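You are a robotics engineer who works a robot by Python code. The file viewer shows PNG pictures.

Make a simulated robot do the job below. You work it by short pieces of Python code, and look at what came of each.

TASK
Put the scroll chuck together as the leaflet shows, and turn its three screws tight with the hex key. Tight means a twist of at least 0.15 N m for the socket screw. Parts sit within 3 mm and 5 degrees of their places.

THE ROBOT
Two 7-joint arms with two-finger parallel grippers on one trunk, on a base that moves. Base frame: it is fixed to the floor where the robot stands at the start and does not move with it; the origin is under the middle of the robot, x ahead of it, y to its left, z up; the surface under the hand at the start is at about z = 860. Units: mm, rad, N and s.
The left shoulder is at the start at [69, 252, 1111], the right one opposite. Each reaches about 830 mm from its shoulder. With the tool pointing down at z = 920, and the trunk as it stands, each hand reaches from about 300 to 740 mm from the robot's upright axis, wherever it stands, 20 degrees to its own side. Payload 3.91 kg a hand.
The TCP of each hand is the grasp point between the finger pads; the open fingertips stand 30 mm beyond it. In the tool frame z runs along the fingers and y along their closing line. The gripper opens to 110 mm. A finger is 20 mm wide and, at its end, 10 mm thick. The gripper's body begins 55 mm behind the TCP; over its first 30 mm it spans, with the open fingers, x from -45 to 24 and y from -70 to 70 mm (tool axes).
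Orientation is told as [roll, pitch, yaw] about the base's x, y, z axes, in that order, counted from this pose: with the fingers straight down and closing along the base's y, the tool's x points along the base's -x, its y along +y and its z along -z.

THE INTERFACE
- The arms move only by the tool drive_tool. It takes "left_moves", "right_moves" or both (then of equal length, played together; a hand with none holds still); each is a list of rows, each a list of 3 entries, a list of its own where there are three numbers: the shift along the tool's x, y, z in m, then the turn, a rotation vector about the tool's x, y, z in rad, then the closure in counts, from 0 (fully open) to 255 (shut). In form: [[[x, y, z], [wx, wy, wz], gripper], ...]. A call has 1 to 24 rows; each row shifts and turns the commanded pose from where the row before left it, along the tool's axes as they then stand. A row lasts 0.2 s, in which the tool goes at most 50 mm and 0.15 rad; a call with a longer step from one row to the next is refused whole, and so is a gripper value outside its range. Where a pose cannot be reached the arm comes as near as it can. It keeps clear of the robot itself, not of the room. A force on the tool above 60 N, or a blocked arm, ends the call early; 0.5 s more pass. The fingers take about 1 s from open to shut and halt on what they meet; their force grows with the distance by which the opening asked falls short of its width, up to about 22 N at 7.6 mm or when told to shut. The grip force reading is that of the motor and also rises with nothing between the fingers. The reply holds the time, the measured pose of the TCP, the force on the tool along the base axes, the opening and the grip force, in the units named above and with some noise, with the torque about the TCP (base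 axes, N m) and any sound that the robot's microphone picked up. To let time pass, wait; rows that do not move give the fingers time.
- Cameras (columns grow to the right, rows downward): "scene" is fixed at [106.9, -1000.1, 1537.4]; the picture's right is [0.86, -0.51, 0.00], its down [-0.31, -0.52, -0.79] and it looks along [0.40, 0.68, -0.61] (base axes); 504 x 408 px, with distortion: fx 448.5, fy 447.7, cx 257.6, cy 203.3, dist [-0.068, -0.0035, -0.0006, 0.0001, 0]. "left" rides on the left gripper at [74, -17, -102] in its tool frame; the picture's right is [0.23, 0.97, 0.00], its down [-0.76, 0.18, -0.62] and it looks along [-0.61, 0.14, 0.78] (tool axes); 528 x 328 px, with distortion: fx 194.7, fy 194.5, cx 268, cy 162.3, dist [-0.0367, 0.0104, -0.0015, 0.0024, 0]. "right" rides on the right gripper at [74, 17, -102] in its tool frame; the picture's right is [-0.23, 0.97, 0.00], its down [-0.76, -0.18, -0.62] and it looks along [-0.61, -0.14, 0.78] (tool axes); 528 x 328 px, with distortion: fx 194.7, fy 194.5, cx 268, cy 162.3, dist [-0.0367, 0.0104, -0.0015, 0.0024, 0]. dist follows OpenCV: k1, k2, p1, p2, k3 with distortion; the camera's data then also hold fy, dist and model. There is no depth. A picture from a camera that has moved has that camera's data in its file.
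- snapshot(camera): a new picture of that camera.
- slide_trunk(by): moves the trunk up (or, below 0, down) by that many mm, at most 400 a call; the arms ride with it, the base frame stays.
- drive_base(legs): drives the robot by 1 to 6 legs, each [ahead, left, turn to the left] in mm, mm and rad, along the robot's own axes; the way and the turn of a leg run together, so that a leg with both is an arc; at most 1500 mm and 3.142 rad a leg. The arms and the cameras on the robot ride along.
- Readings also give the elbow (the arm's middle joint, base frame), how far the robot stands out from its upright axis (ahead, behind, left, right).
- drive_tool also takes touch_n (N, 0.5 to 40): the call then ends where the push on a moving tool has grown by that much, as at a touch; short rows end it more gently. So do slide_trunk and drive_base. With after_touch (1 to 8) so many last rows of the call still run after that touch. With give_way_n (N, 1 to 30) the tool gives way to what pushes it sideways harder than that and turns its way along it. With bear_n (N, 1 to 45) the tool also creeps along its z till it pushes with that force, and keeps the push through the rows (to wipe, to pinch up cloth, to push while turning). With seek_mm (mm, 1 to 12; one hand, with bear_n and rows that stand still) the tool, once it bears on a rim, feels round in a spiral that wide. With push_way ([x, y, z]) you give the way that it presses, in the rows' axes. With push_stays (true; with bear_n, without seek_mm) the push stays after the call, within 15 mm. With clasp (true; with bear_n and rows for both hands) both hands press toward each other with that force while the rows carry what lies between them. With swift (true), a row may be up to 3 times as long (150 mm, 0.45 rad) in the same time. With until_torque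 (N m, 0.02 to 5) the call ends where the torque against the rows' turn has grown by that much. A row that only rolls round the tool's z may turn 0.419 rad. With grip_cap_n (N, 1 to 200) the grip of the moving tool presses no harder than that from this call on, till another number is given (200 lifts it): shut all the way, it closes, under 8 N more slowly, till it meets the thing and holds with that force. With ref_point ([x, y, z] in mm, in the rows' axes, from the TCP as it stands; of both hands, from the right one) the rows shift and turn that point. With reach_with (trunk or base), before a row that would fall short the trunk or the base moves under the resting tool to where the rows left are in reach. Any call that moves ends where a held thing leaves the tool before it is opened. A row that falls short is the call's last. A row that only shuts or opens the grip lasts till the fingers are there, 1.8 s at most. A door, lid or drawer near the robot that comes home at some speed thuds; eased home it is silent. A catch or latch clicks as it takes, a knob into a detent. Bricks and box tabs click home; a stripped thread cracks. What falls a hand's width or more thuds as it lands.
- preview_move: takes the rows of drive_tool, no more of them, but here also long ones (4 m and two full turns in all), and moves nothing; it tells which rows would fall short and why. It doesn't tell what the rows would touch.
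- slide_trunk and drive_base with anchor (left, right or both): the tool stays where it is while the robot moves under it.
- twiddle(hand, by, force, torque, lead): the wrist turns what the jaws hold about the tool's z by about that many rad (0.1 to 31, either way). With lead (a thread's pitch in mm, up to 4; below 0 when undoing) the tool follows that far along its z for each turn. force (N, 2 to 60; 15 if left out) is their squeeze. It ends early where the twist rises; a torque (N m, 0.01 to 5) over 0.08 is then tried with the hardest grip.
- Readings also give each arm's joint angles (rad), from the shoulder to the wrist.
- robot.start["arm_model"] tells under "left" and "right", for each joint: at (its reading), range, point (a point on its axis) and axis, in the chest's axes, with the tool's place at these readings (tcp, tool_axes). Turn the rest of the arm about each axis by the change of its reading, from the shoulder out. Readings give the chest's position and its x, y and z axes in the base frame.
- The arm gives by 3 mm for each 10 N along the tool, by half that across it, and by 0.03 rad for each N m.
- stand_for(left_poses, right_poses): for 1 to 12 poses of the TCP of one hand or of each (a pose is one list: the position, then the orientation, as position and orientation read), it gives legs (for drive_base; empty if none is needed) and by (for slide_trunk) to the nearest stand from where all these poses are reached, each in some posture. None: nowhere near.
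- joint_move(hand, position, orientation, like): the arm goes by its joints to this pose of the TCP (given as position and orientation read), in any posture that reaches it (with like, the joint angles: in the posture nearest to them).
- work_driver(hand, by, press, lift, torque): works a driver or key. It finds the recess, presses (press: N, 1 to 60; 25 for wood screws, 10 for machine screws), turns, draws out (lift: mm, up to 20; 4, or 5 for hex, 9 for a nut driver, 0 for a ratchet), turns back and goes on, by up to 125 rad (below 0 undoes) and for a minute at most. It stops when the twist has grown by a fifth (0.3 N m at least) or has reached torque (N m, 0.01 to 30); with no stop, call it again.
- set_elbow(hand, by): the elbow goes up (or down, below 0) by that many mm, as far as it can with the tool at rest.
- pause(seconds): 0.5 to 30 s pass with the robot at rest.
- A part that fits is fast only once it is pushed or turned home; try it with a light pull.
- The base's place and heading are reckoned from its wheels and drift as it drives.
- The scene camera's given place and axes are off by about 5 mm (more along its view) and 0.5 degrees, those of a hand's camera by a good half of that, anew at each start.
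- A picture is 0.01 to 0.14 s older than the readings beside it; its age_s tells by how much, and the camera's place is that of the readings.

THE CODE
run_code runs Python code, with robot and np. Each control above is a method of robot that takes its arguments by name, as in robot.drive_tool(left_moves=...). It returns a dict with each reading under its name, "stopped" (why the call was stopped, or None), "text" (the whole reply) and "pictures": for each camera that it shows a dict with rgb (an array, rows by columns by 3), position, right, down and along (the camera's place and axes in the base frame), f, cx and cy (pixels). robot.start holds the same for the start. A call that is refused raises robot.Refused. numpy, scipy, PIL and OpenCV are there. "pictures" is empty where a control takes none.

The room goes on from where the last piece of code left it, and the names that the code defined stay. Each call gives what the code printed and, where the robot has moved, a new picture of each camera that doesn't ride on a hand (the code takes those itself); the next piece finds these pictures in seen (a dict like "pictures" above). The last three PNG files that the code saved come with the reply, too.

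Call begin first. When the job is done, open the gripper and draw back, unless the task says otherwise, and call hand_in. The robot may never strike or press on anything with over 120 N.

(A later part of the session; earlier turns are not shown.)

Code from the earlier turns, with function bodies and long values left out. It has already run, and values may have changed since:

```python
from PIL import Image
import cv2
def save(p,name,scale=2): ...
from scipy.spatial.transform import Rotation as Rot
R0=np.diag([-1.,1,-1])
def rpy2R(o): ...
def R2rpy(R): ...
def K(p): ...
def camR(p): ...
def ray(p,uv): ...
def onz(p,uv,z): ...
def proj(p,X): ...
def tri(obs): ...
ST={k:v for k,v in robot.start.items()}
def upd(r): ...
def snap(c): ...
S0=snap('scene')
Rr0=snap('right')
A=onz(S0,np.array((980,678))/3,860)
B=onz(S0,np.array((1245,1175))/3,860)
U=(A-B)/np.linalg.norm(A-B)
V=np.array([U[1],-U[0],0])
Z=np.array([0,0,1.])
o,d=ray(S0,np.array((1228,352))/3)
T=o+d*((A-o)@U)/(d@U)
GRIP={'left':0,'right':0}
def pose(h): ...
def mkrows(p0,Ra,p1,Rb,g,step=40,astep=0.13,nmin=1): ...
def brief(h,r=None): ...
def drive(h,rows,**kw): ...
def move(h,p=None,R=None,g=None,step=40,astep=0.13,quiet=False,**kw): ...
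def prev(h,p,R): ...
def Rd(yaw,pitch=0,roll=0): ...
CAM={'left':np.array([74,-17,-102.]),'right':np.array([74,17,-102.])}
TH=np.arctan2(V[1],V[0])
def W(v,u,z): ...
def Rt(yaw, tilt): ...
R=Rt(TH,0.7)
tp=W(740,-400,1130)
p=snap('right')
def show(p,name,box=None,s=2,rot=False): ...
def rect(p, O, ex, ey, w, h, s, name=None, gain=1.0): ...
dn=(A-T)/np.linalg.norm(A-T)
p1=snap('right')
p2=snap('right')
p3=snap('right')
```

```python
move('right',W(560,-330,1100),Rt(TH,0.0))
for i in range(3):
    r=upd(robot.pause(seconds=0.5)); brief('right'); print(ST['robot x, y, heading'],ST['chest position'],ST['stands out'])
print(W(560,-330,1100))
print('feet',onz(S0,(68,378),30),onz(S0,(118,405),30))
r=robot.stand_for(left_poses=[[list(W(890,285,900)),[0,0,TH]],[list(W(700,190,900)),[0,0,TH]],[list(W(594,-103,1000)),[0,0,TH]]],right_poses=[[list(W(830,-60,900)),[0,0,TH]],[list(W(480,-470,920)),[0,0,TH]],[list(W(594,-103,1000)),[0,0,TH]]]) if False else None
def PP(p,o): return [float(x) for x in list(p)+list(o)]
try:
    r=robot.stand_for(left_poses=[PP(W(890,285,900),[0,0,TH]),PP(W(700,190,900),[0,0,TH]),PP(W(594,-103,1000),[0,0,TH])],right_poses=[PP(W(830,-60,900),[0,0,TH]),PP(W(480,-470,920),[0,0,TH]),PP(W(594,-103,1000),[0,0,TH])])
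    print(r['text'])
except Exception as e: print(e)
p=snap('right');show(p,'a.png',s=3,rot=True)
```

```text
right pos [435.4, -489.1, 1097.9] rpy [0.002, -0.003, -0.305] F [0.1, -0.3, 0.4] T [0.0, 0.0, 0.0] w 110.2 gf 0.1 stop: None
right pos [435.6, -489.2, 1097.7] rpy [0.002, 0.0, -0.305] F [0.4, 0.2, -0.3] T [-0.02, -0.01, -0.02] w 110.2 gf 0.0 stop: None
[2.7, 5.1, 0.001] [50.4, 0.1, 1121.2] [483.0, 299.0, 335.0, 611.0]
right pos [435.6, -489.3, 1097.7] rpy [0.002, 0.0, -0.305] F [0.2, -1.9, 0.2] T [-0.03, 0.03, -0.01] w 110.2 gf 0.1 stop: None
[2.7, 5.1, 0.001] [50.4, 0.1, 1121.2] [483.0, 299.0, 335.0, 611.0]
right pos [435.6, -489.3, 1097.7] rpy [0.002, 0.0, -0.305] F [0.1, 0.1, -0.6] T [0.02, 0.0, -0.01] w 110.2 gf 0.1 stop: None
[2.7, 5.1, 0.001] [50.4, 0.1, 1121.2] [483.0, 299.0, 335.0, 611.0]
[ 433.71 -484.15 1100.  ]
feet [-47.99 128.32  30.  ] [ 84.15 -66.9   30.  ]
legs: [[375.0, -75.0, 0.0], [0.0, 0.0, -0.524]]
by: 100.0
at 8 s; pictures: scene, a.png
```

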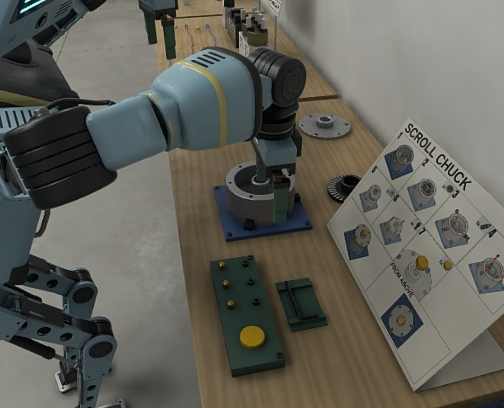

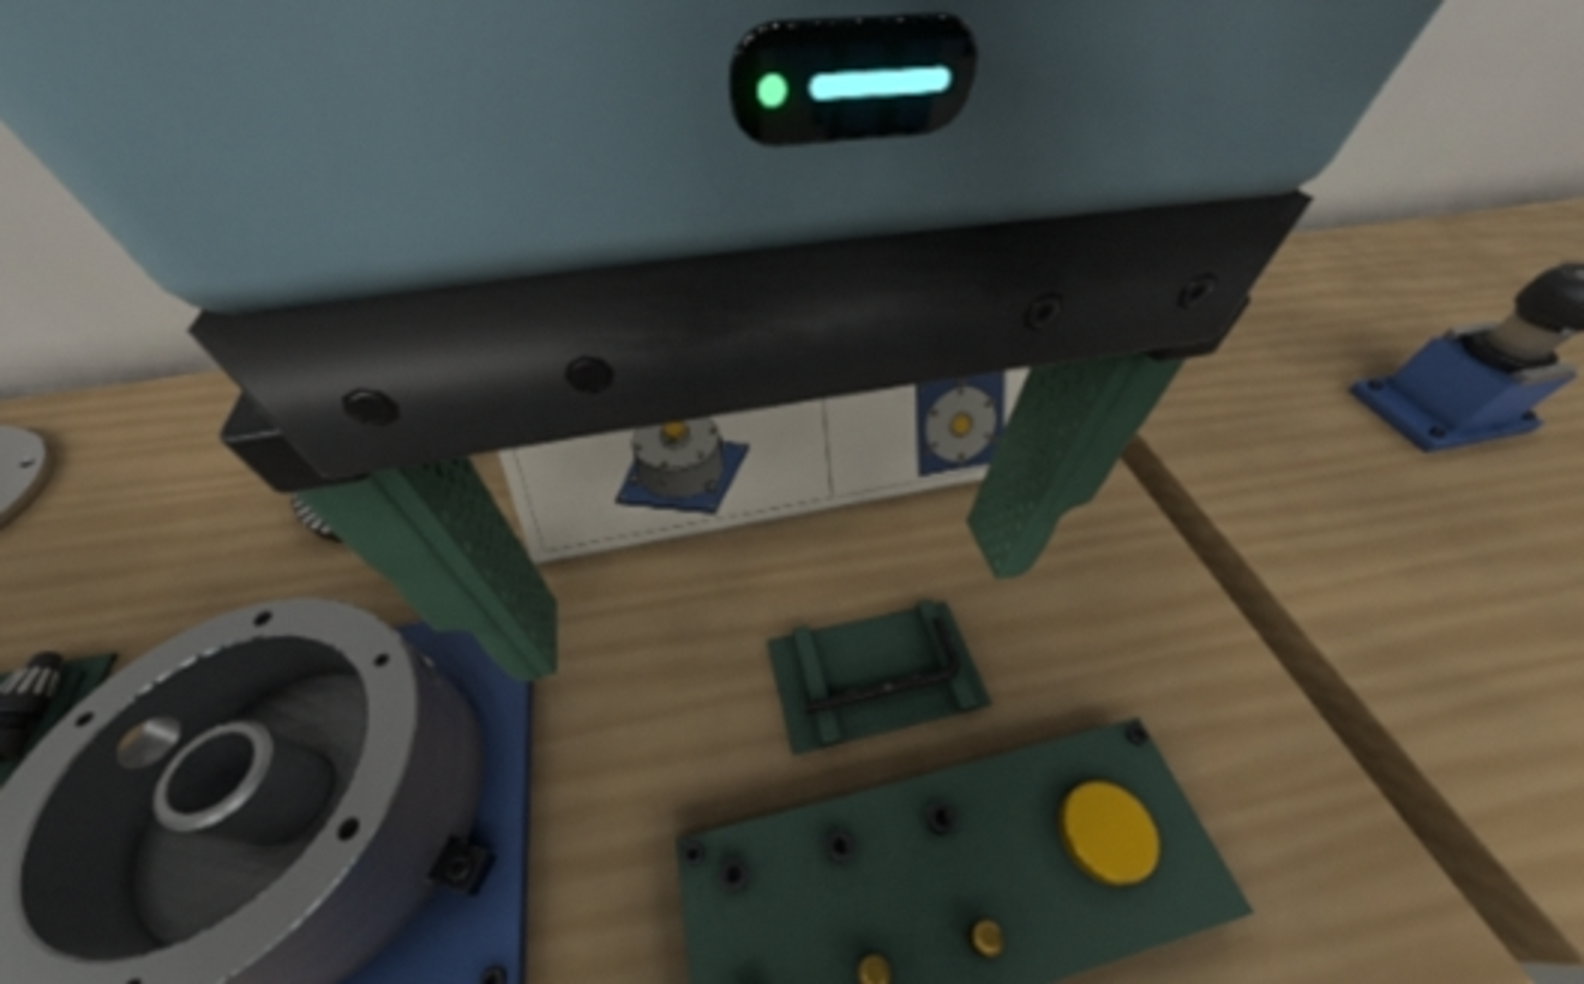

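```python
move('right',[380,-330,1150],Rt(0,0))
tgt=W(160,-20,0)
x,y,hd=ST['robot x, y, heading']
r=upd(robot.drive_base(legs=[[0,0,float(TH-hd)]])); print(r['text'])
x,y,hd=ST['robot x, y, heading']
d=tgt[:2]-[x,y]; c,s=np.cos(hd),np.sin(hd)
r=upd(robot.drive_base(legs=[[float(c*d[0]+s*d[1]),float(-s*d[0]+c*d[1]),0]])); print(r['text'])
p=snap('left');show(p,'a.png',s=3,rot=True)
```

```text
right pos [378.6, -326.9, 1149.2] rpy [0.003, 0.003, 0.0] F [-0.1, -0.1, 0.6] T [-0.04, -0.01, 0.0] w 110.2 gf 0.1 stop: None
time_s: 11.4
left_position: [409.6, -139.4, 1212.4]
left_orientation: [-0.001, -0.001, -0.305]
left_wrist_force: [-0.5, -0.1, -0.1]
left_torque: [-0.02, -0.01, -0.01]
left_gripper_width: 110.1
left_grip_force: 0.0
left_joint angles: [2.599, 0.127, -1.356, 1.372, 2.056, -1.918, 1.389]
left_elbow: [418.8, 145.5, 1285.0]
right_position: [263.4, -426.7, 1149.7]
right_orientation: [-0.003, 0.001, -0.302]
right_wrist_force: [0.3, 0.1, 0.5]
right_torque: [0.01, 0.03, 0.0]
right_gripper_width: 110.2
right_grip_force: 0.0
right_joint angles: [0.363, 2.251, 0.531, 2.016, -0.826, 1.546, -2.471]
right_elbow: [-30.1, -513.9, 1328.4]
trunk travel left (down, up): [-376.0, 138.0]
robot x, y, heading: [0.1, 2.4, -0.308]
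stands out: [477.0, 299.0, 334.0, 582.0]
chest position: [49.0, -16.3, 1121.7]
chest axes: [[0.8353, -0.2634, -0.4826], [0.3008, 0.9537, 0.0001], [0.4602, -0.1452, 0.8759]]
time_s: 13.5
left_position: [552.2, -206.5, 1213.1]
left_orientation: [-0.001, 0.001, -0.302]
left_wrist_force: [-0.1, -0.6, 0.5]
left_torque: [-0.01, 0.01, -0.04]
left_gripper_width: 110.1
left_grip_force: 0.1
left_joint angles: [2.599, 0.127, -1.356, 1.372, 2.056, -1.918, 1.389]
left_elbow: [560.5, 77.7, 1285.8]
right_position: [408.8, -493.7, 1150.5]
right_orientation: [-0.001, 0.0, -0.301]
right_wrist_force: [0.0, 0.0, 0.2]
right_torque: [0.0, 0.0, 0.02]
right_gripper_width: 110.2
right_grip_force: 0.0
right_joint angles: [0.363, 2.251, 0.531, 2.014, -0.826, 1.546, -2.471]
right_elbow: [117.9, -583.5, 1328.8]
trunk travel left (down, up): [-376.0, 138.0]
robot x, y, heading: [144.7, -68.9, -0.3]
stands out: [476.0, 300.0, 335.0, 582.0]
chest position: [192.9, -83.5, 1121.0]
chest axes: [[0.8366, -0.2603, -0.4821], [0.297, 0.9549, -0.0001], [0.4604, -0.1431, 0.8761]]
at 13 s; pictures: scene, a.png
```

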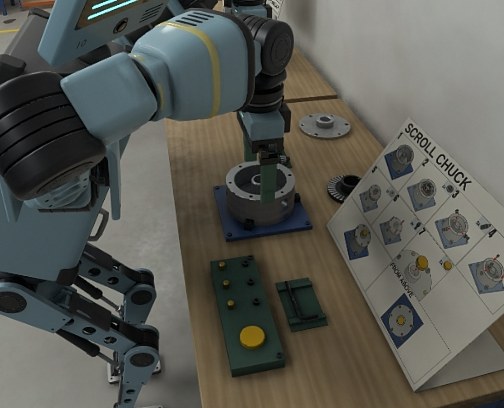

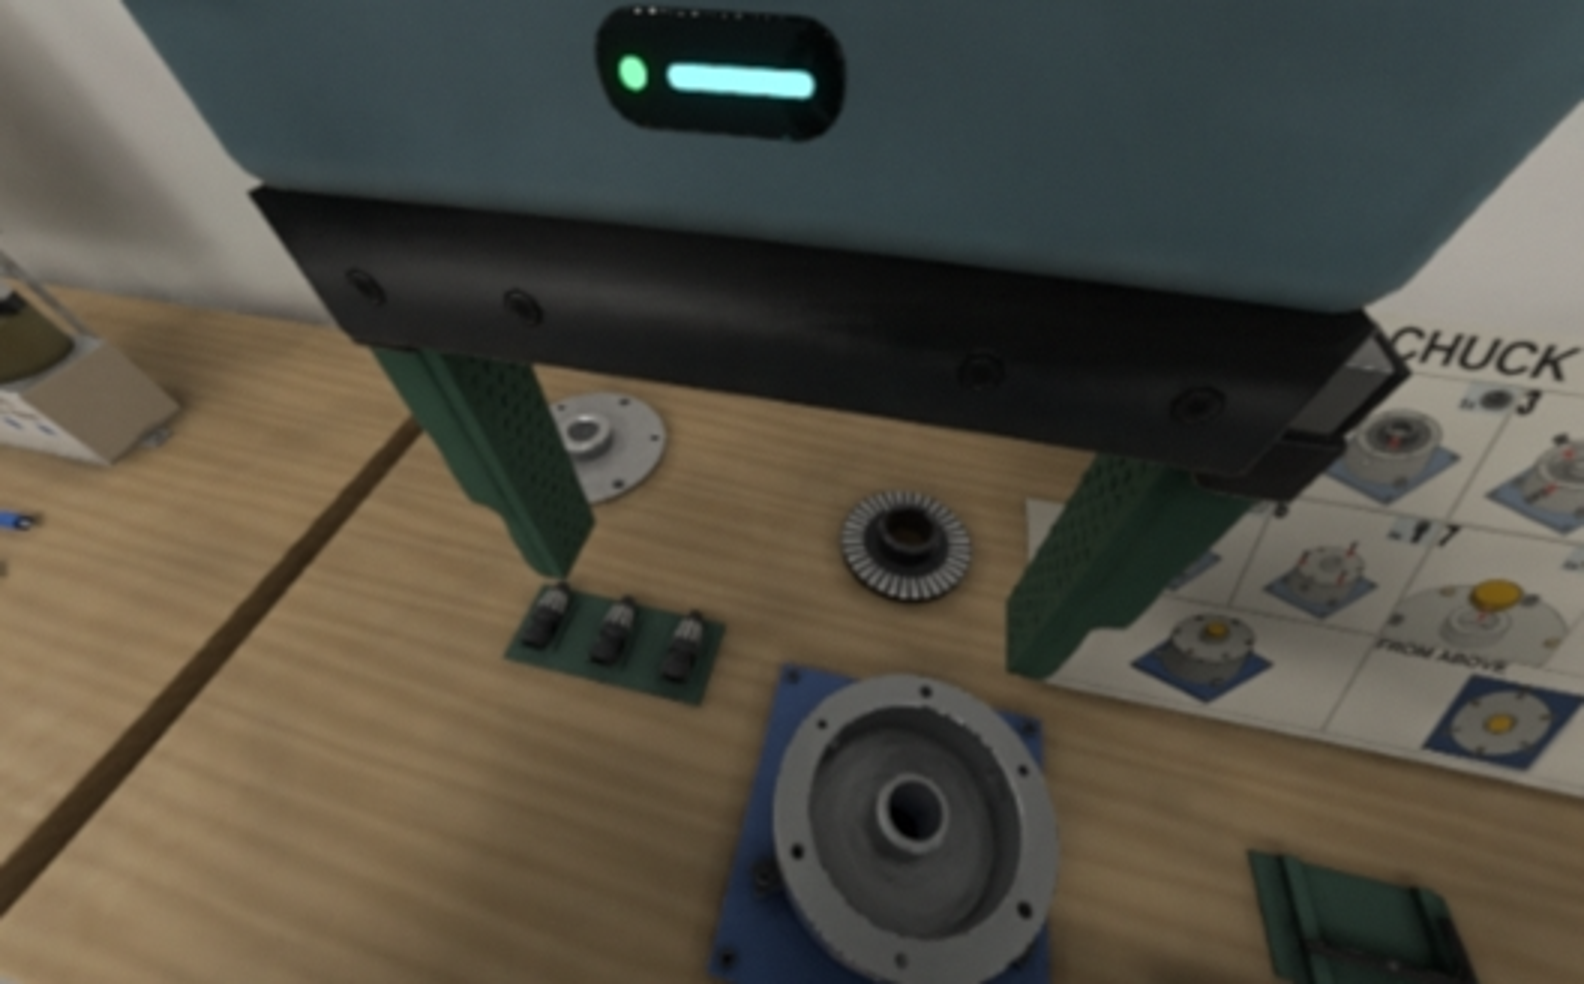

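```python
def settle(h):
    return drive(h,[[[0,0,0],[0,0,0],GRIP[h]]]*2)
def goto(h,p=None,R=None,g=None,tol=0.5,atol=0.006,step=40,astep=0.13,quiet=False,n=3,**kw):
    p0,Ra=pose(h)
    p=p0 if p is None else np.array(p,float); R=Ra if R is None else R
    r=move(h,p,R,g,step,astep,quiet=True,**kw)
    if r['stopped']: brief(h); return r
    for i in range(n):
        r=settle(h)
        q,Q=pose(h); e=np.linalg.norm(q-p); a=np.linalg.norm(Rot.from_matrix(Q.T@R).as_rotvec())
        if e<tol and a<atol: break
        if e>15 or a>0.1: print('FAR OFF',e,a,r['text'][:200]); break
        r=move(h,p,R,quiet=True)
    if not quiet: brief(h)
    return r
def snap(c):
    r=robot.snapshot(camera=c); p=r['pictures'][c]
    if c!='scene':
        # tool pose as the picture's own camera data imply it
        p['h']=c; p['tp']=np.array(ST[c+'_position']); p['tR']=rpy2R(ST[c+'_orientation'])
    return p
C=W(594,-103,955)
move('right',W(450,-420,1150),Rt(TH,0))
VL=[]
def fw(y): return np.array([np.cos(y),np.sin(y),0])
for yaw,z,back in [(TH,1060,30),(TH-0.8,1050,30),(TH-1.6,1050,30),(TH+0.7,1050,30)]:
    tp=C-fw(yaw)*back; tp[2]=z
    prev('left',tp,Rt(yaw,0))
    goto('left',tp,Rt(yaw,0)); VL.append(snap('left')); print(ST['left_joint angles'])
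def sheet(ims,name,cols=2,s=1.5,rot=True):
    h,w=ims[0].shape[:2]; rows=(len(ims)+cols-1)//cols
    out=Image.new('RGB',(int(w*s)*cols,int(h*s)*rows))
    for i,a in enumerate(ims):
        im=Image.fromarray(a).resize((int(w*s),int(h*s)),Image.BICUBIC)
        if rot: im=im.rotate(180)
        out.paste(im,((i%cols)*int(w*s),(i//cols)*int(h*s)))
    out.save(name)
sheet([p['rgb'] for p in VL],'a.png',rot=False)
```

```text
right pos [302.7, -536.3, 1150.5] rpy [0.002, 0.0, -0.308] F [-0.1, -0.1, -1.1] T [0.02, 0.02, -0.01] w 110.2 gf 0.0 stop: None
every row is in reach
left pos [506.0, -269.9, 1059.4] rpy [0.001, 0.0, -0.307] F [0.5, 1.3, 0.2] T [0.0, 0.0, -0.03] w 110.1 gf 0.1 stop: None
[2.393, 0.0, -1.492, 1.571, 1.888, -1.648, 1.587]
every row is in reach
left pos [520.8, -251.0, 1050.0] rpy [-0.002, 0.0, -1.108] F [-0.5, -0.2, -0.2] T [-0.01, 0.04, 0.04] w 110.1 gf 0.1 stop: None
[2.334, 0.065, -1.45, 1.628, 1.834, -1.688, 0.789]
every row is in reach
left pos [544.1, -250.4, 1050.2] rpy [-0.003, 0.007, -1.911] F [0.1, 0.1, 0.3] T [0.01, -0.01, 0.0] w 110.1 gf 0.1 stop: None
[2.241, 0.066, -1.4, 1.567, 1.749, -1.759, -0.077]
every row is in reach
left pos [507.6, -289.6, 1049.6] rpy [-0.001, 0.0, 0.387] F [0.4, 0.2, -0.3] T [0.06, 0.02, -0.02] w 110.1 gf 0.0 stop: None
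[2.398, -0.052, -1.536, 1.501, 1.895, -1.609, 2.255]
at 36 s; pictures: scene, a.png
```

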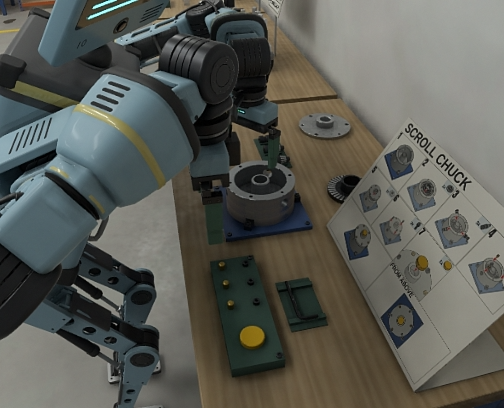

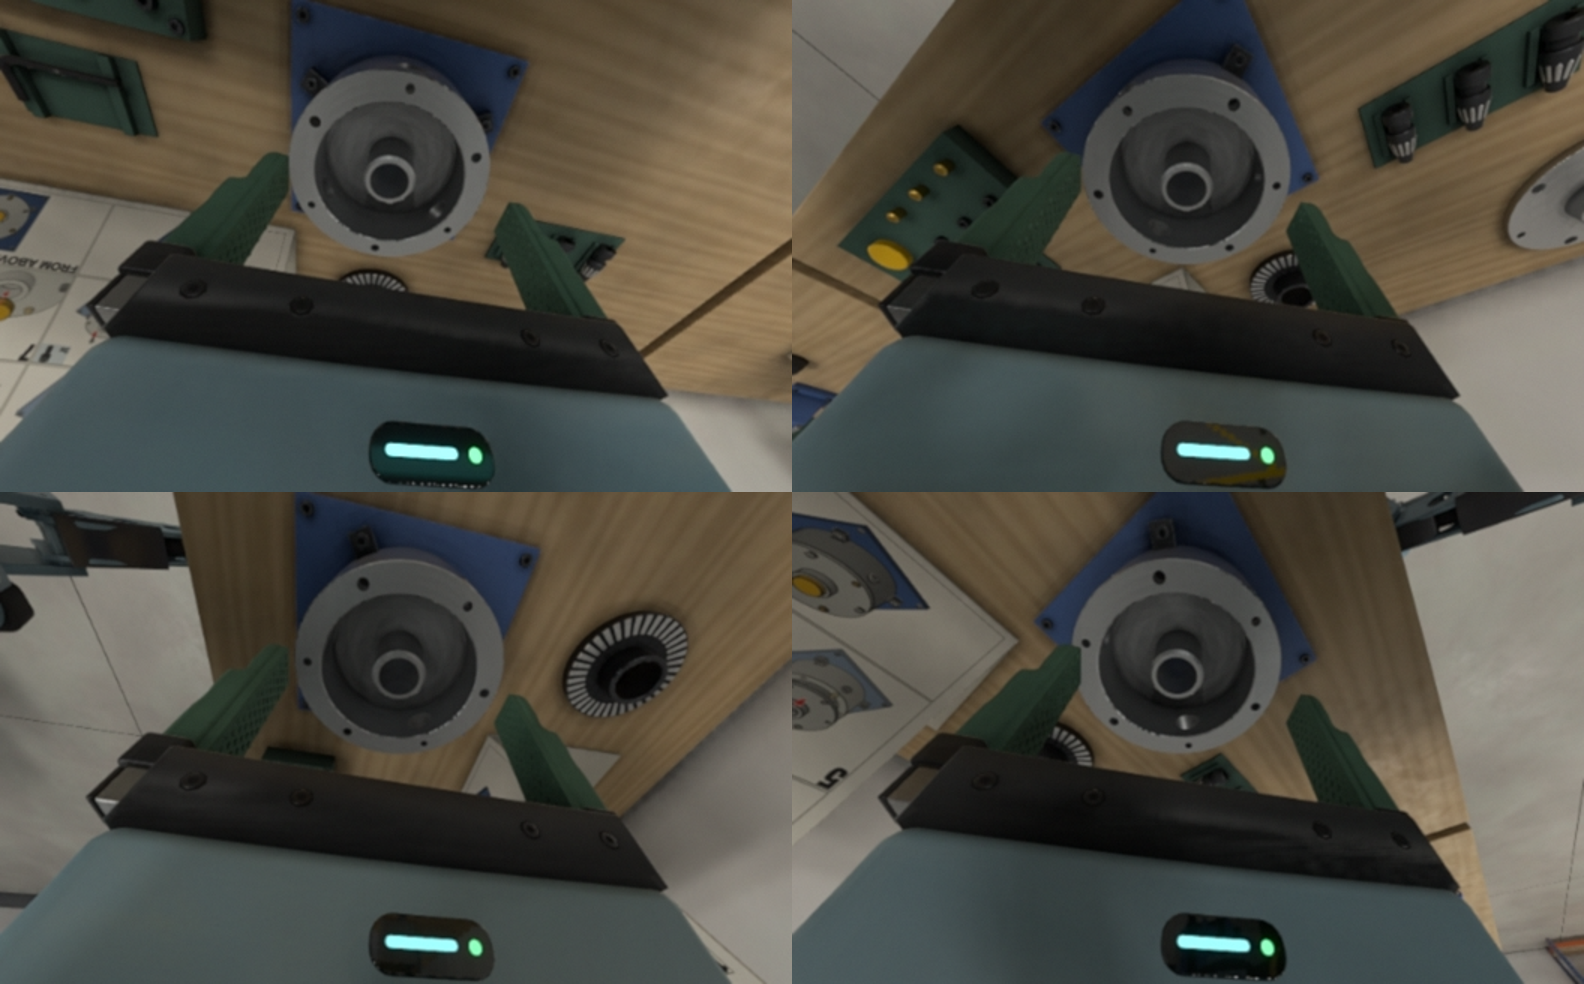

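```python
def look(h,X,yaw,tilt=0,roll=0,dist=200,ang=0.42,side=0.0):
    R=Rt(yaw,tilt)@Rot.from_euler('x',roll).as_matrix()
    d=R@np.array([-np.sin(ang)*np.cos(side),np.sin(side),np.cos(ang)*np.cos(side)])
    cam=np.array(X)-d*dist
    return cam-R@CAM[h],R
for a in [dict(yaw=TH,tilt=0.45,dist=220),dict(yaw=TH,tilt=-0.35,dist=220),dict(yaw=TH-0.3,roll=0.4,dist=230),dict(yaw=TH-0.3,roll=-0.3,dist=230),dict(yaw=TH-0.5,dist=300,side=-0.1),dict(yaw=TH-0.8,dist=195,ang=0.45)]:
    tp,R=look('left',C,**a); print(tp)
    assert tp[2]>1005
    r=prev('left',tp,R)
    if 'every row' not in r['text']: continue
    goto('left',tp,R,tol=3,atol=0.03); VL.append(snap('left'))
sheet([p['rgb'] for p in VL[4:]],'a.png',rot=False)
print(len(VL))
ims=[rect(p,C+V*110+U*110,-U,-V,220,220,2) for p in VL]
sheet(ims,'b.png',cols=4,s=1,rot=False)
```

```text
[ 485.56 -244.6  1037.2 ]
every row is in reach
left pos [483.0, -243.5, 1038.2] rpy [-0.002, -0.451, -0.302] F [0.2, -0.2, 0.3] T [0.02, -0.01, -0.03] w 110.1 gf 0.0 stop: None
[ 558.28 -267.72 1053.27]
every row is in reach
left pos [559.9, -267.3, 1051.5] rpy [0.001, 0.351, -0.309] F [0.7, 0.4, 0.7] T [-0.04, -0.03, 0.01] w 110.1 gf 0.0 stop: None
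[ 551.6  -219.44 1047.86]
every row is in reach
left pos [551.2, -220.6, 1050.4] rpy [-0.397, -0.002, -0.605] F [-0.6, 0.5, -0.5] T [-0.01, 0.01, -0.05] w 110.1 gf 0.0 stop: None
[ 509.68 -279.69 1063.21]
every row is in reach
left pos [510.3, -279.3, 1061.6] rpy [0.303, 0.002, -0.612] F [0.7, -0.6, -0.4] T [-0.02, -0.02, 0.01] w 110.1 gf 0.0 stop: None
[ 535.84 -211.18 1125.56]
every row is in reach
left pos [535.6, -210.2, 1126.6] rpy [-0.001, -0.004, -0.808] F [-0.6, -0.8, -0.7] T [0.03, 0.02, -0.01] w 110.1 gf 0.1 stop: None
[ 545.26 -260.84 1028.59]
every row is in reach
left pos [544.9, -262.9, 1028.4] rpy [0.002, 0.002, -1.109] F [0.1, -0.7, -0.3] T [-0.02, -0.02, 0.02] w 110.1 gf 0.1 stop: None
10
at 49 s; pictures: scene, a.png, b.png
```

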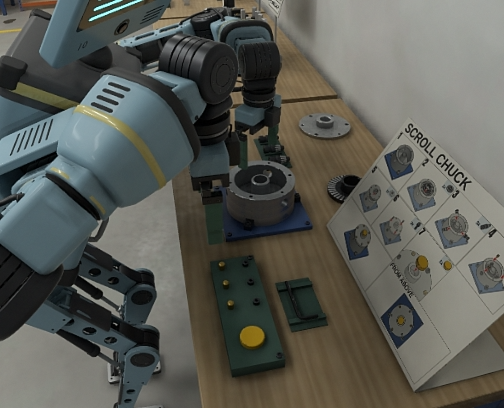

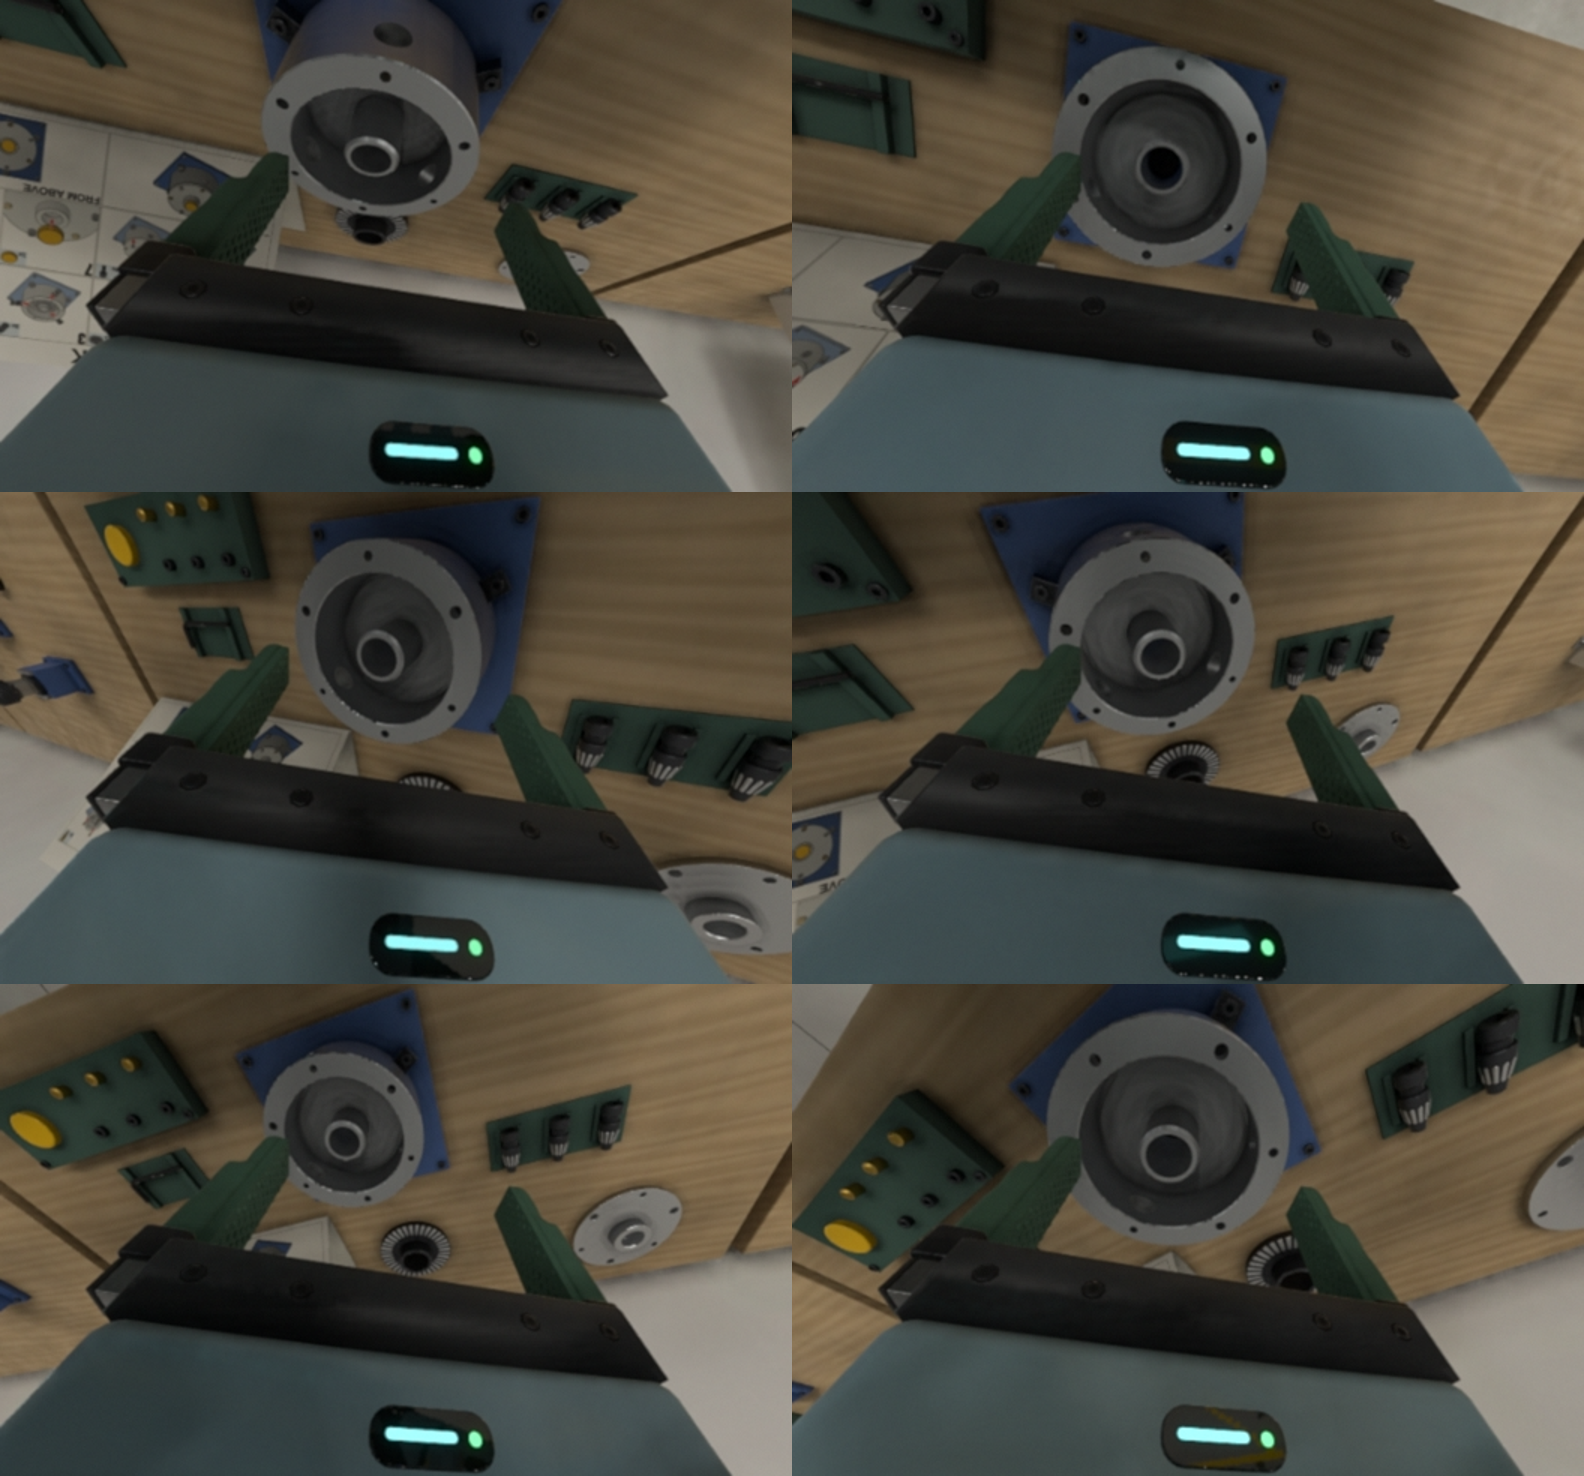

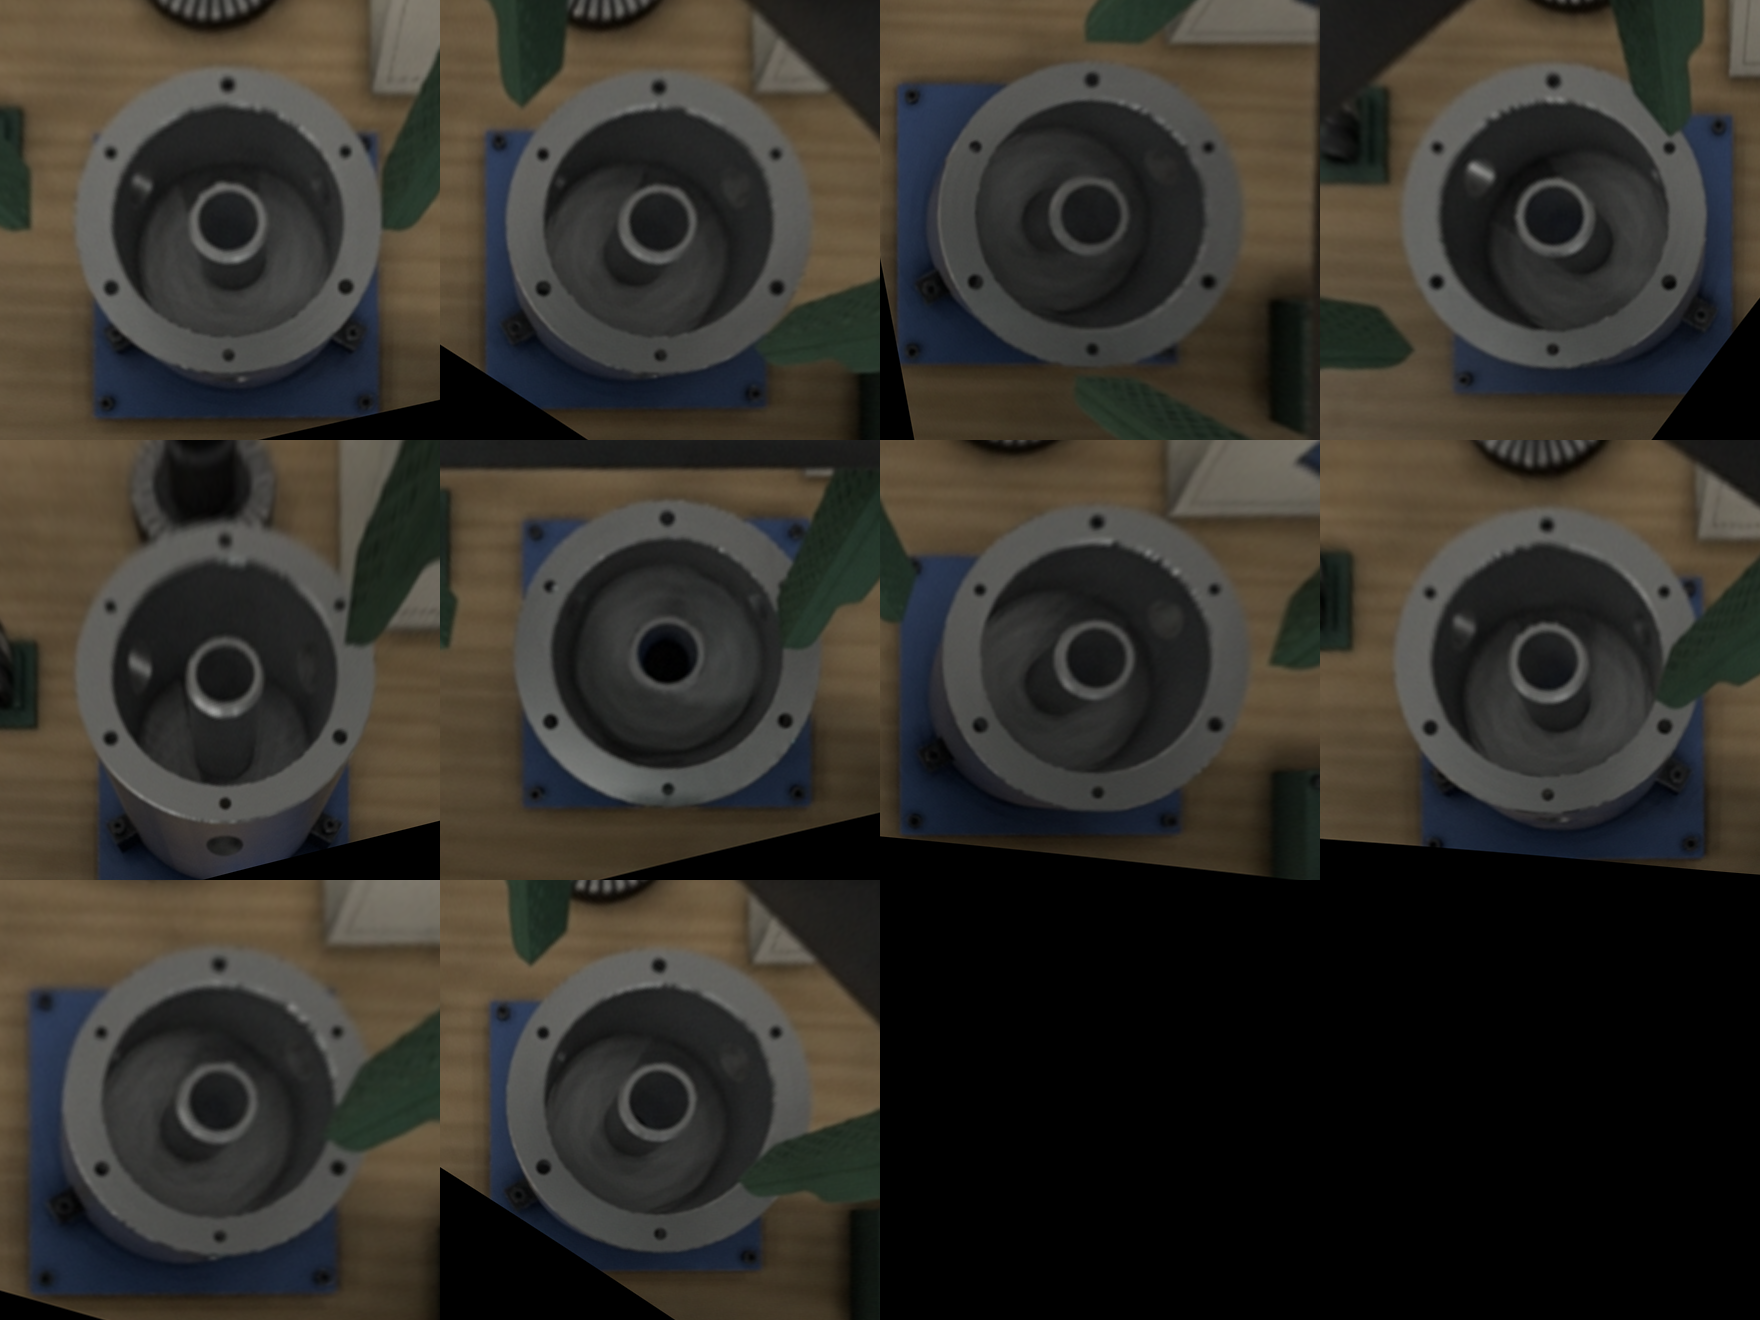

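```python
from scipy.optimize import least_squares
from scipy import ndimage as ndi
EX=np.array([1.,0,0]);EY=np.array([0,1.,0])
def blob(p,X,search=7,rad=3.2,dark=True,ex=EX,ey=EY):
    s=5;H=search+rad*2+2
    im=rect(p,X-ex*H-ey*H,ex,ey,2*H,2*H,s).astype(float); g=im.mean(2)
    if not dark: g=-g
    dog=ndi.gaussian_filter(g,rad*s*1.1)-ndi.gaussian_filter(g,rad*s*0.5)
    n=g.shape[0]; yy,xx=np.mgrid[:n,:n]; xx=(xx+.5)/s-H; yy=(yy+.5)/s-H
    dog[np.hypot(xx,yy)>search]=-1e9
    i=np.unravel_index(dog.argmax(),dog.shape); cx,cy=xx[i],yy[i]
    for it in range(4):
        r=np.hypot(xx-cx,yy-cy); ring=(r>rad+1.2)&(r<rad+2.6); bg=np.median(g[ring]); m=r<rad+1.5
        lo=g[m].min(); w=np.clip((bg-g)/(bg-lo+1e-6)-0.2,0,0.4)*m
        if w.sum()==0: return None
        cx,cy=(w*xx).sum()/w.sum(),(w*yy).sum()/w.sum()
    q=(bg-lo)/(g[ring].std()+1)
    return X+ex*cx+ey*cy,q
CAL={'left':np.zeros(6),'right':np.zeros(6),'scene':np.zeros(6)}
def corr(p,c=None):
    p=p.get('raw',p)
    c=CAL[p.get('h','scene')] if c is None else c
    R=camR(p); q=dict(p); q['raw']=p; q['position']=p['position']+R@c[:3]; R2=R@Rot.from_rotvec(c[3:]).as_matrix()
    q['right'],q['down'],q['along']=R2.T; return q
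def holes(c,th,r): return [c+r*fw(th+k*np.pi/3) for k in range(6)]
def collect(views,c,th,r,search):
    obs=[]
    for i,p in enumerate(views):
        pc=corr(p)
        for k,X in enumerate(holes(c,th,r)):
            b=blob(pc,X,search,3.4 if k%2==0 else 2.8)
            if b and b[1]>6: obs.append((p,k,proj(pc,b[0])[0],i))
    return obs
obs=collect(VL,C+U*0,TH,67.5,7); print(len(obs))
def res(x,obs):
    c=x[:3];th=x[3];out=[]
    H=[c+(x[4] if k%2==0 else x[5])*fw(th+k*np.pi/3) for k in range(6)]
    for p,k,uv,i in obs:
        cal=x[6:12] if p['h']=='left' else x[12:18]
        out+=list(proj(corr(p,cal),H[k])[0]-uv)
    out+=list(x[6:9]/3*0.3)+list(x[9:12]/0.006*0.3)+list(x[12:15]/3*0.3)+list(x[15:18]/0.006*0.3)
    return np.array(out)
x0=np.r_[C,TH,67.5,67.5,np.zeros(12)]
sol=least_squares(res,x0,args=(obs,),loss='soft_l1',f_scale=0.5,x_scale=np.r_[1,1,1,.01,1,1,1,1,1,.01,.01,.01,1,1,1,.01,.01,.01])
np.set_printoptions(precision=4);print(sol.x);np.set_printoptions(precision=2)
rr=res(sol.x,obs)[:-12].reshape(-1,2)
for i in range(len(VL)):
    m=[j for j,o in enumerate(obs) if o[3]==i]; print(i,len(m),rr[m].mean(0),rr[m].std(0))
```

```text
58
[ 539.2558 -281.1148  947.1934   -0.299    70.7674   70.8197    1.0538    0.5388   -1.6793   -0.0051    0.0038   -0.0049    0.        0.
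    0.        0.        0.        0.    ]
0 6 [ 0.13 -0.02] [0.12 0.14]
1 6 [ 0.27 -0.11] [0.06 0.18]
2 6 [-0.26  0.23] [0.22 0.17]
3 6 [-0.13 -0.02] [0.32 0.17]
4 6 [-0.47  0.13] [0.18 0.18]
5 5 [0.51 0.32] [0.23 0.18]
6 6 [-0.18 -0.22] [0.07 0.05]
7 6 [-0.26 -0.8 ] [0.03 0.1 ]
8 6 [0.09 0.2 ] [0.08 0.07]
9 5 [0.58 0.11] [0.13 0.19]
at 49 s; pictures: none, as the robot has not moved
```

```python
CAL['left']=sol.x[6:12]; C=sol.x[:3].copy(); THC=sol.x[3]; RH=70.8
ps=[snap('left') for i in range(5)]
for p in ps: print(p['position'],np.round(p['along'],4).tolist(), np.round(p['right'],4).tolist())
move('left',W(560,0,1100),Rt(TH-0.4,0))
move('left',W(620,190,1050),Rt(TH,0))
VR=[]
move('right',W(500,-250,1100),Rt(TH,0))
for a in [dict(yaw=TH,dist=210),dict(yaw=TH+0.8,dist=200),dict(yaw=TH+1.6,dist=200),dict(yaw=TH-0.7,dist=200),dict(yaw=TH,tilt=0.45,dist=220),dict(yaw=TH,tilt=-0.35,dist=220),dict(yaw=TH+0.3,roll=-0.4,dist=230),dict(yaw=TH+0.3,roll=0.3,dist=230),dict(yaw=TH+0.5,dist=300),dict(yaw=TH+0.4,dist=190,ang=0.45)]:
    tp,R=look('right',C,side=-0.08,**a)
    assert tp[2]>1005
    r=prev('right',tp,R)
    if 'every row' not in r['text']: continue
    goto('right',tp,R,tol=3,atol=0.03,quiet=True); VR.append(snap('right')); print(ST['right_joint angles'])
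sheet([p['rgb'] for p in VR],'a.png',cols=3,s=1,rot=False)
```

```text
[ 495.4 -204.8 1131. ] [0.3987, -0.4778, -0.7828] [0.7703, 0.6376, 0.0032]
[ 495.4 -204.8 1131. ] [0.3987, -0.4778, -0.7828] [0.7703, 0.6376, 0.0032]
[ 495.4 -204.8 1131. ] [0.3987, -0.4778, -0.7828] [0.7703, 0.6376, 0.0032]
[ 495.4 -204.8 1131. ] [0.3987, -0.4778, -0.7828] [0.7703, 0.6376, 0.0032]
[ 495.4 -204.8 1131. ] [0.3987, -0.4778, -0.7828] [0.7703, 0.6376, 0.0032]
left pos [534.1, -169.6, 1103.3] rpy [0.001, 0.0, -0.704] F [0.0, 0.3, 0.8] T [0.04, 0.01, -0.01] w 110.1 gf 0.0 stop: None
left pos [647.0, -7.8, 1051.3] rpy [-0.005, 0.006, -0.309] F [0.0, -0.2, -0.3] T [0.01, -0.01, -0.01] w 110.1 gf 0.1 stop: None
right pos [398.6, -389.6, 1101.0] rpy [-0.002, 0.002, -0.302] F [0.5, 0.1, -0.4] T [0.0, -0.02, 0.02] w 110.2 gf 0.0 stop: None
right hand would fall short: row 2 (row 2: joint 2 at its end (1 is at the shoulder); short by 31.0 mm and 0.0 rad; another posture of the arm reaches the last pose; with reach_with the robot looks for a place from which the rows are in reach)
right hand would fall short: row 3 (row 3: joint 2 at its end (1 is at the shoulder); short by 22.0 mm and 0.105 rad; another posture of the arm reaches the last pose; with reach_with the robot looks for a place from which the rows are in reach)
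right hand would fall short: row 6 (row 6: joint 2, 7 at its end (1 is at the shoulder); short by 32.0 mm and 0.279 rad; another posture of the arm reaches the last pose; with reach_with the robot looks for a place from which the rows are in reach)
right hand would fall short: row 3 (row 3: joint 2 at its end (1 is at the shoulder); short by 33.0 mm and 0.105 rad; another posture of the arm reaches the last pose; with reach_with the robot looks for a place from which the rows are in reach)
right hand would fall short: row 2 (row 2: joint 2 at its end (1 is at the shoulder); short by 22.0 mm and 0.052 rad; another posture of the arm reaches the last pose; with reach_with the robot looks for a place from which the rows are in reach)
right hand would fall short: row 2 (row 2: joint 2 at its end (1 is at the shoulder); short by 61.0 mm and 0.105 rad; another posture of the arm reaches the last pose; with reach_with the robot looks for a place from which the rows are in reach)
every row is in reach
[-0.34, 2.431, 1.007, 1.972, -0.77, 1.073, -2.496]
right hand would fall short: row 2, 3 (row 2: joint 2 at its end (1 is at the shoulder); short by 17.0 mm and 0.157 rad; another posture of the arm reaches the last pose; with reach_with the robot looks for a place from which the rows are in reach)
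right hand would fall short: row 2 (row 2: joint 2 at its end (1 is at the shoulder); short by 11.0 mm and 0.052 rad; another posture of the arm reaches the last pose; with reach_with the robot looks for a place from which the rows are in reach)
right hand would fall short: row 2 (row 2: joint 2 at its end (1 is at the shoulder); short by 12.0 mm and 0.087 rad; another posture of the arm reaches the last pose; with reach_with the robot looks for a place from which the rows are in reach)
at 55 s; pictures: scene, a.png
```

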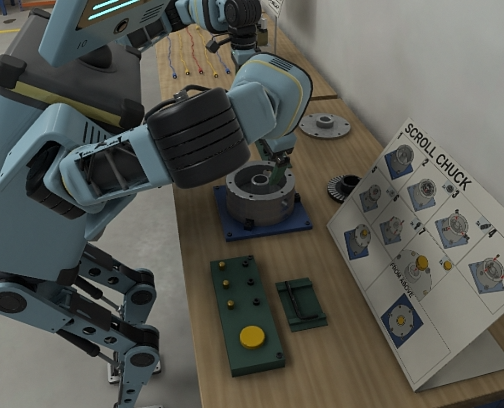

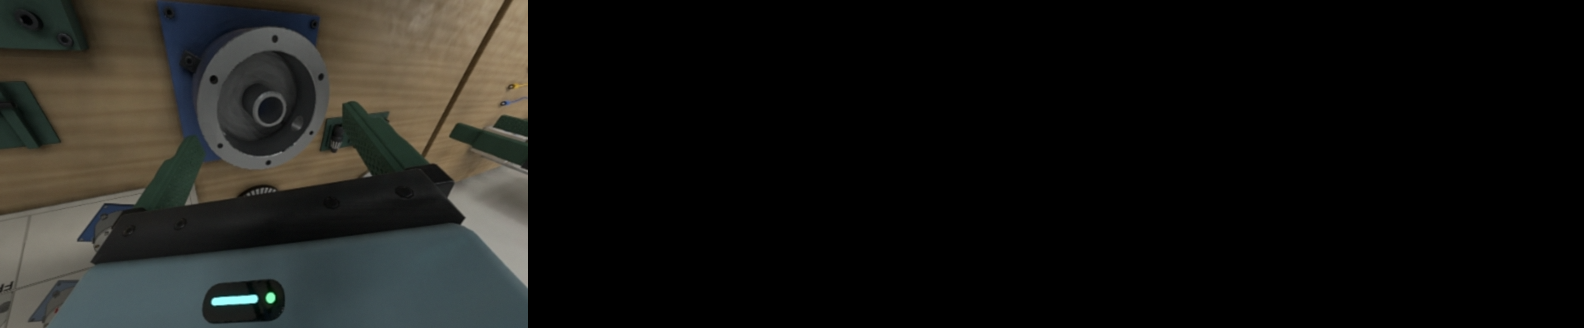

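```python
AM=robot.start['arm_model']
def fk(h,q,full=False):
    m=AM[h]; Rm=np.eye(3); t=np.zeros(3); pts=[];axs=[]
    for i in range(7):
        a=np.array(m['axis'][i]);a/=np.linalg.norm(a);pt=np.array(m['point'][i])
        pts.append(Rm@pt+t);axs.append(Rm@a)
        Ri=Rot.from_rotvec(a*(q[i]-m['at'][i])).as_matrix()
        t=t+Rm@(pt-Ri@pt); Rm=Rm@Ri
    Rc=np.array(ST['chest axes']).T; pc=np.array(ST['chest position'])
    p=Rc@(Rm@np.array(m['tcp'])+t)+pc; R=Rc@Rm@np.array(m['tool_axes']).T
    if full: return p,R,[Rc@x+pc for x in pts]
    return p,R
for h in ['left','right']:
    p,R=fk(h,ST[h+'_joint angles']);q,Q=pose(h);print(p,q,Rot.from_matrix(R.T@Q).as_rotvec())
def ik(h,p,R,q0,w=0.02):
    lo,hi=np.array(AM[h]['range']).T; mid=(lo+hi)/2
    def f(q):
        a,B=fk(h,q); return np.r_[(a-p)/100,Rot.from_matrix(B.T@R).as_rotvec(),w*((q-mid)/(hi-lo)*2)**3]
    s=least_squares(f,np.clip(q0,lo+.01,hi-.01),bounds=(lo,hi)); return s.x,np.linalg.norm(s.fun[:6]),min((s.x-lo).min(),(hi-s.x).min())
rng=np.random.default_rng(0)
lo,hi=np.array(AM['right']['range']).T
seen_=[]
for i in range(30):
    q,e,m=ik('right',C+Z*80,Rt(TH,0),rng.uniform(lo,hi))
    if e<0.02 and not any(np.abs(q-s).max()<0.2 for s in seen_):
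        seen_.append(q); print(q,round(e,3),round(m,2),'elbow',fk('right',q,True)[2][3])
p=VL[0];print(p['tp']+p['tR']@CAM['left'],p['position'])
for p in VL+VR: print(p['tR'].T@(p['position']-p['tp']),np.round(p['tR'].T@p['along'],4).tolist())
```

```text
[ 648.19   -6.3  1053.15] [ 646.9   -7.6 1051.5] [-0.  0.  0.]
[ 520.95 -321.3  1047.27] [ 519.6 -322.6 1046.7] [-0.  0.  0.]
[ 2.38  0.5  -1.61  1.91 -1.28  1.58 -1.73] 0.0 0.42 elbow [ 375.74 -542.66 1204.27]
[ 2.36  0.5  -1.58  1.91  1.85 -1.6   1.42] 0.0 0.4 elbow [ 377.31 -543.24 1198.62]
[ 430.29 -263.84 1161.38] [ 430.7 -263.7 1162.4]
[  73.65  -16.74 -103.02] [-0.6077, 0.1411, 0.7814]
[  73.69  -17.53 -101.67] [-0.608, 0.142, 0.7811]
[  73.66  -17.22 -102.64] [-0.6061, 0.1427, 0.7826]
[  73.36  -16.1  -102.08] [-0.6054, 0.1421, 0.7833]
[  73.92  -16.83 -102.43] [-0.6057, 0.1422, 0.7828]
[  74.12  -18.34 -101.41] [-0.6059, 0.14, 0.783]
[  73.87  -15.84 -101.52] [-0.6063, 0.1399, 0.7829]
[  73.28  -16.5  -104.01] [-0.6064, 0.1406, 0.7827]
[  74.53  -16.86 -103.78] [-0.6068, 0.1421, 0.7821]
[  74.27  -18.22 -102.49] [-0.607, 0.1425, 0.7819]
[  73.47   18.81 -101.53] [-0.6067, -0.1429, 0.7819]
at 55 s; pictures: none, as the robot has not moved
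```

```python
print(VL[-1]['position'],ps[0]['position'])
move('right',W(520,-300,1200),Rt(TH,0))
tp=W(520,-320,1200)
for q0 in ([2.38,0.5,-1.61,1.91,-1.28,1.58,-1.73],[2.36,0.5,-1.58,1.91,1.85,-1.6,1.42]):
    q,e,m=ik('right',tp,Rt(TH,0),np.array(q0));print(q,e,m)
q,e,m=ik('right',tp,Rt(TH,0),np.array([2.38,0.5,-1.61,1.91,-1.28,1.58,-1.73]))
try:
    r=upd(robot.joint_move(hand='right',position=list(map(float,tp)),orientation=[0,0,float(TH)],like=list(map(float,q))));print(r['text'])
except robot.Refused as e: print('refused',e)
```

```text
[ 495.4 -204.8 1131. ] [ 495.4 -204.8 1131. ]
right pos [405.9, -444.1, 1199.5] rpy [0.005, 0.0, -0.301] F [-0.3, 0.7, -0.1] T [0.0, -0.05, 0.02] w 110.2 gf 0.1 stop: None
[ 2.83  1.05 -1.56  1.97 -0.93  2.01 -2.07] 0.0008010090662432038 4.440892098500626e-16
[ 2.83  1.05 -1.56  1.97  2.22 -2.01  1.07] 0.0008097981059180222 9.774403508799878e-13
refused it found no way there; nothing moved
at 57 s; pictures: scene
```

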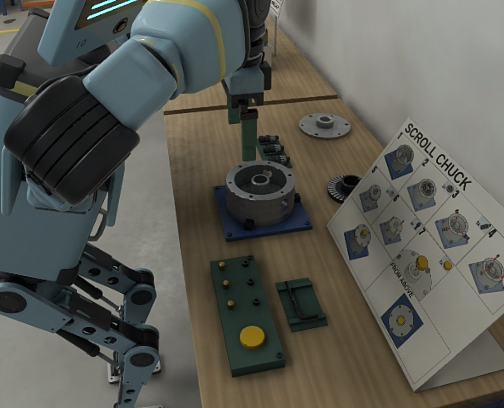

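```python
move('right',W(500,-400,1120),Rt(TH,0)); print(ST['right_joint angles'])
done=False
for tp in [W(540,-330,1100),W(500,-400,1100),W(560,-230,1100)]:
    q,e,m=ik('right',tp,Rt(TH,0),np.array([2.38,0.5,-1.61,1.91,-1.28,1.58,-1.73]));print(q,e,m)
    try:
        r=upd(robot.joint_move(hand='right',position=list(map(float,tp)),orientation=[0,0,float(TH)],like=list(map(float,q))));print(r['text']);break
    except robot.Refused as e: print('refused',e)
```

```text
right pos [358.1, -533.1, 1118.6] rpy [-0.002, 0.001, -0.309] F [0.7, 0.2, -1.1] T [0.0, 0.0, -0.02] w 110.2 gf 0.1 stop: None
[0.244, 1.843, 0.789, 2.14, -1.052, 1.84, -2.353]
[ 2.46  1.16 -1.42  2.13 -1.15  1.91 -2.08] 0.0003483870808636484 0.10059479870118082
time_s: 63.4
left_position: [647.4, -7.4, 1051.8]
left_orientation: [-0.005, 0.005, -0.309]
left_wrist_force: [0.0, -0.1, -0.9]
left_torque: [-0.01, -0.01, -0.02]
left_gripper_width: 110.1
left_grip_force: 0.0
left_joint angles: [2.367, 0.81, -1.538, 1.915, 1.852, -1.726, 1.126]
left_elbow: [580.9, 291.1, 1188.0]
right_position: [415.6, -477.3, 1099.1]
right_orientation: [0.0, 0.001, -0.309]
right_wrist_force: [0.8, 0.2, -0.3]
right_torque: [-0.01, -0.03, -0.02]
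right_gripper_width: 110.2
right_grip_force: 0.0
right_joint angles: [2.442, 1.157, -1.395, 2.131, -1.152, 1.915, -2.072]
right_elbow: [187.0, -653.7, 1175.4]
trunk travel left (down, up): [-377.0, 137.0]
robot x, y, heading: [145.0, -69.0, -0.3]
stands out: [513.0, 299.0, 538.0, 615.0]
chest position: [192.7, -84.4, 1122.1]
chest axes: [[0.8364, -0.2602, -0.4825], [0.297, 0.9549, 0.0], [0.4607, -0.1433, 0.8759]]
at 63 s; pictures: scene
```

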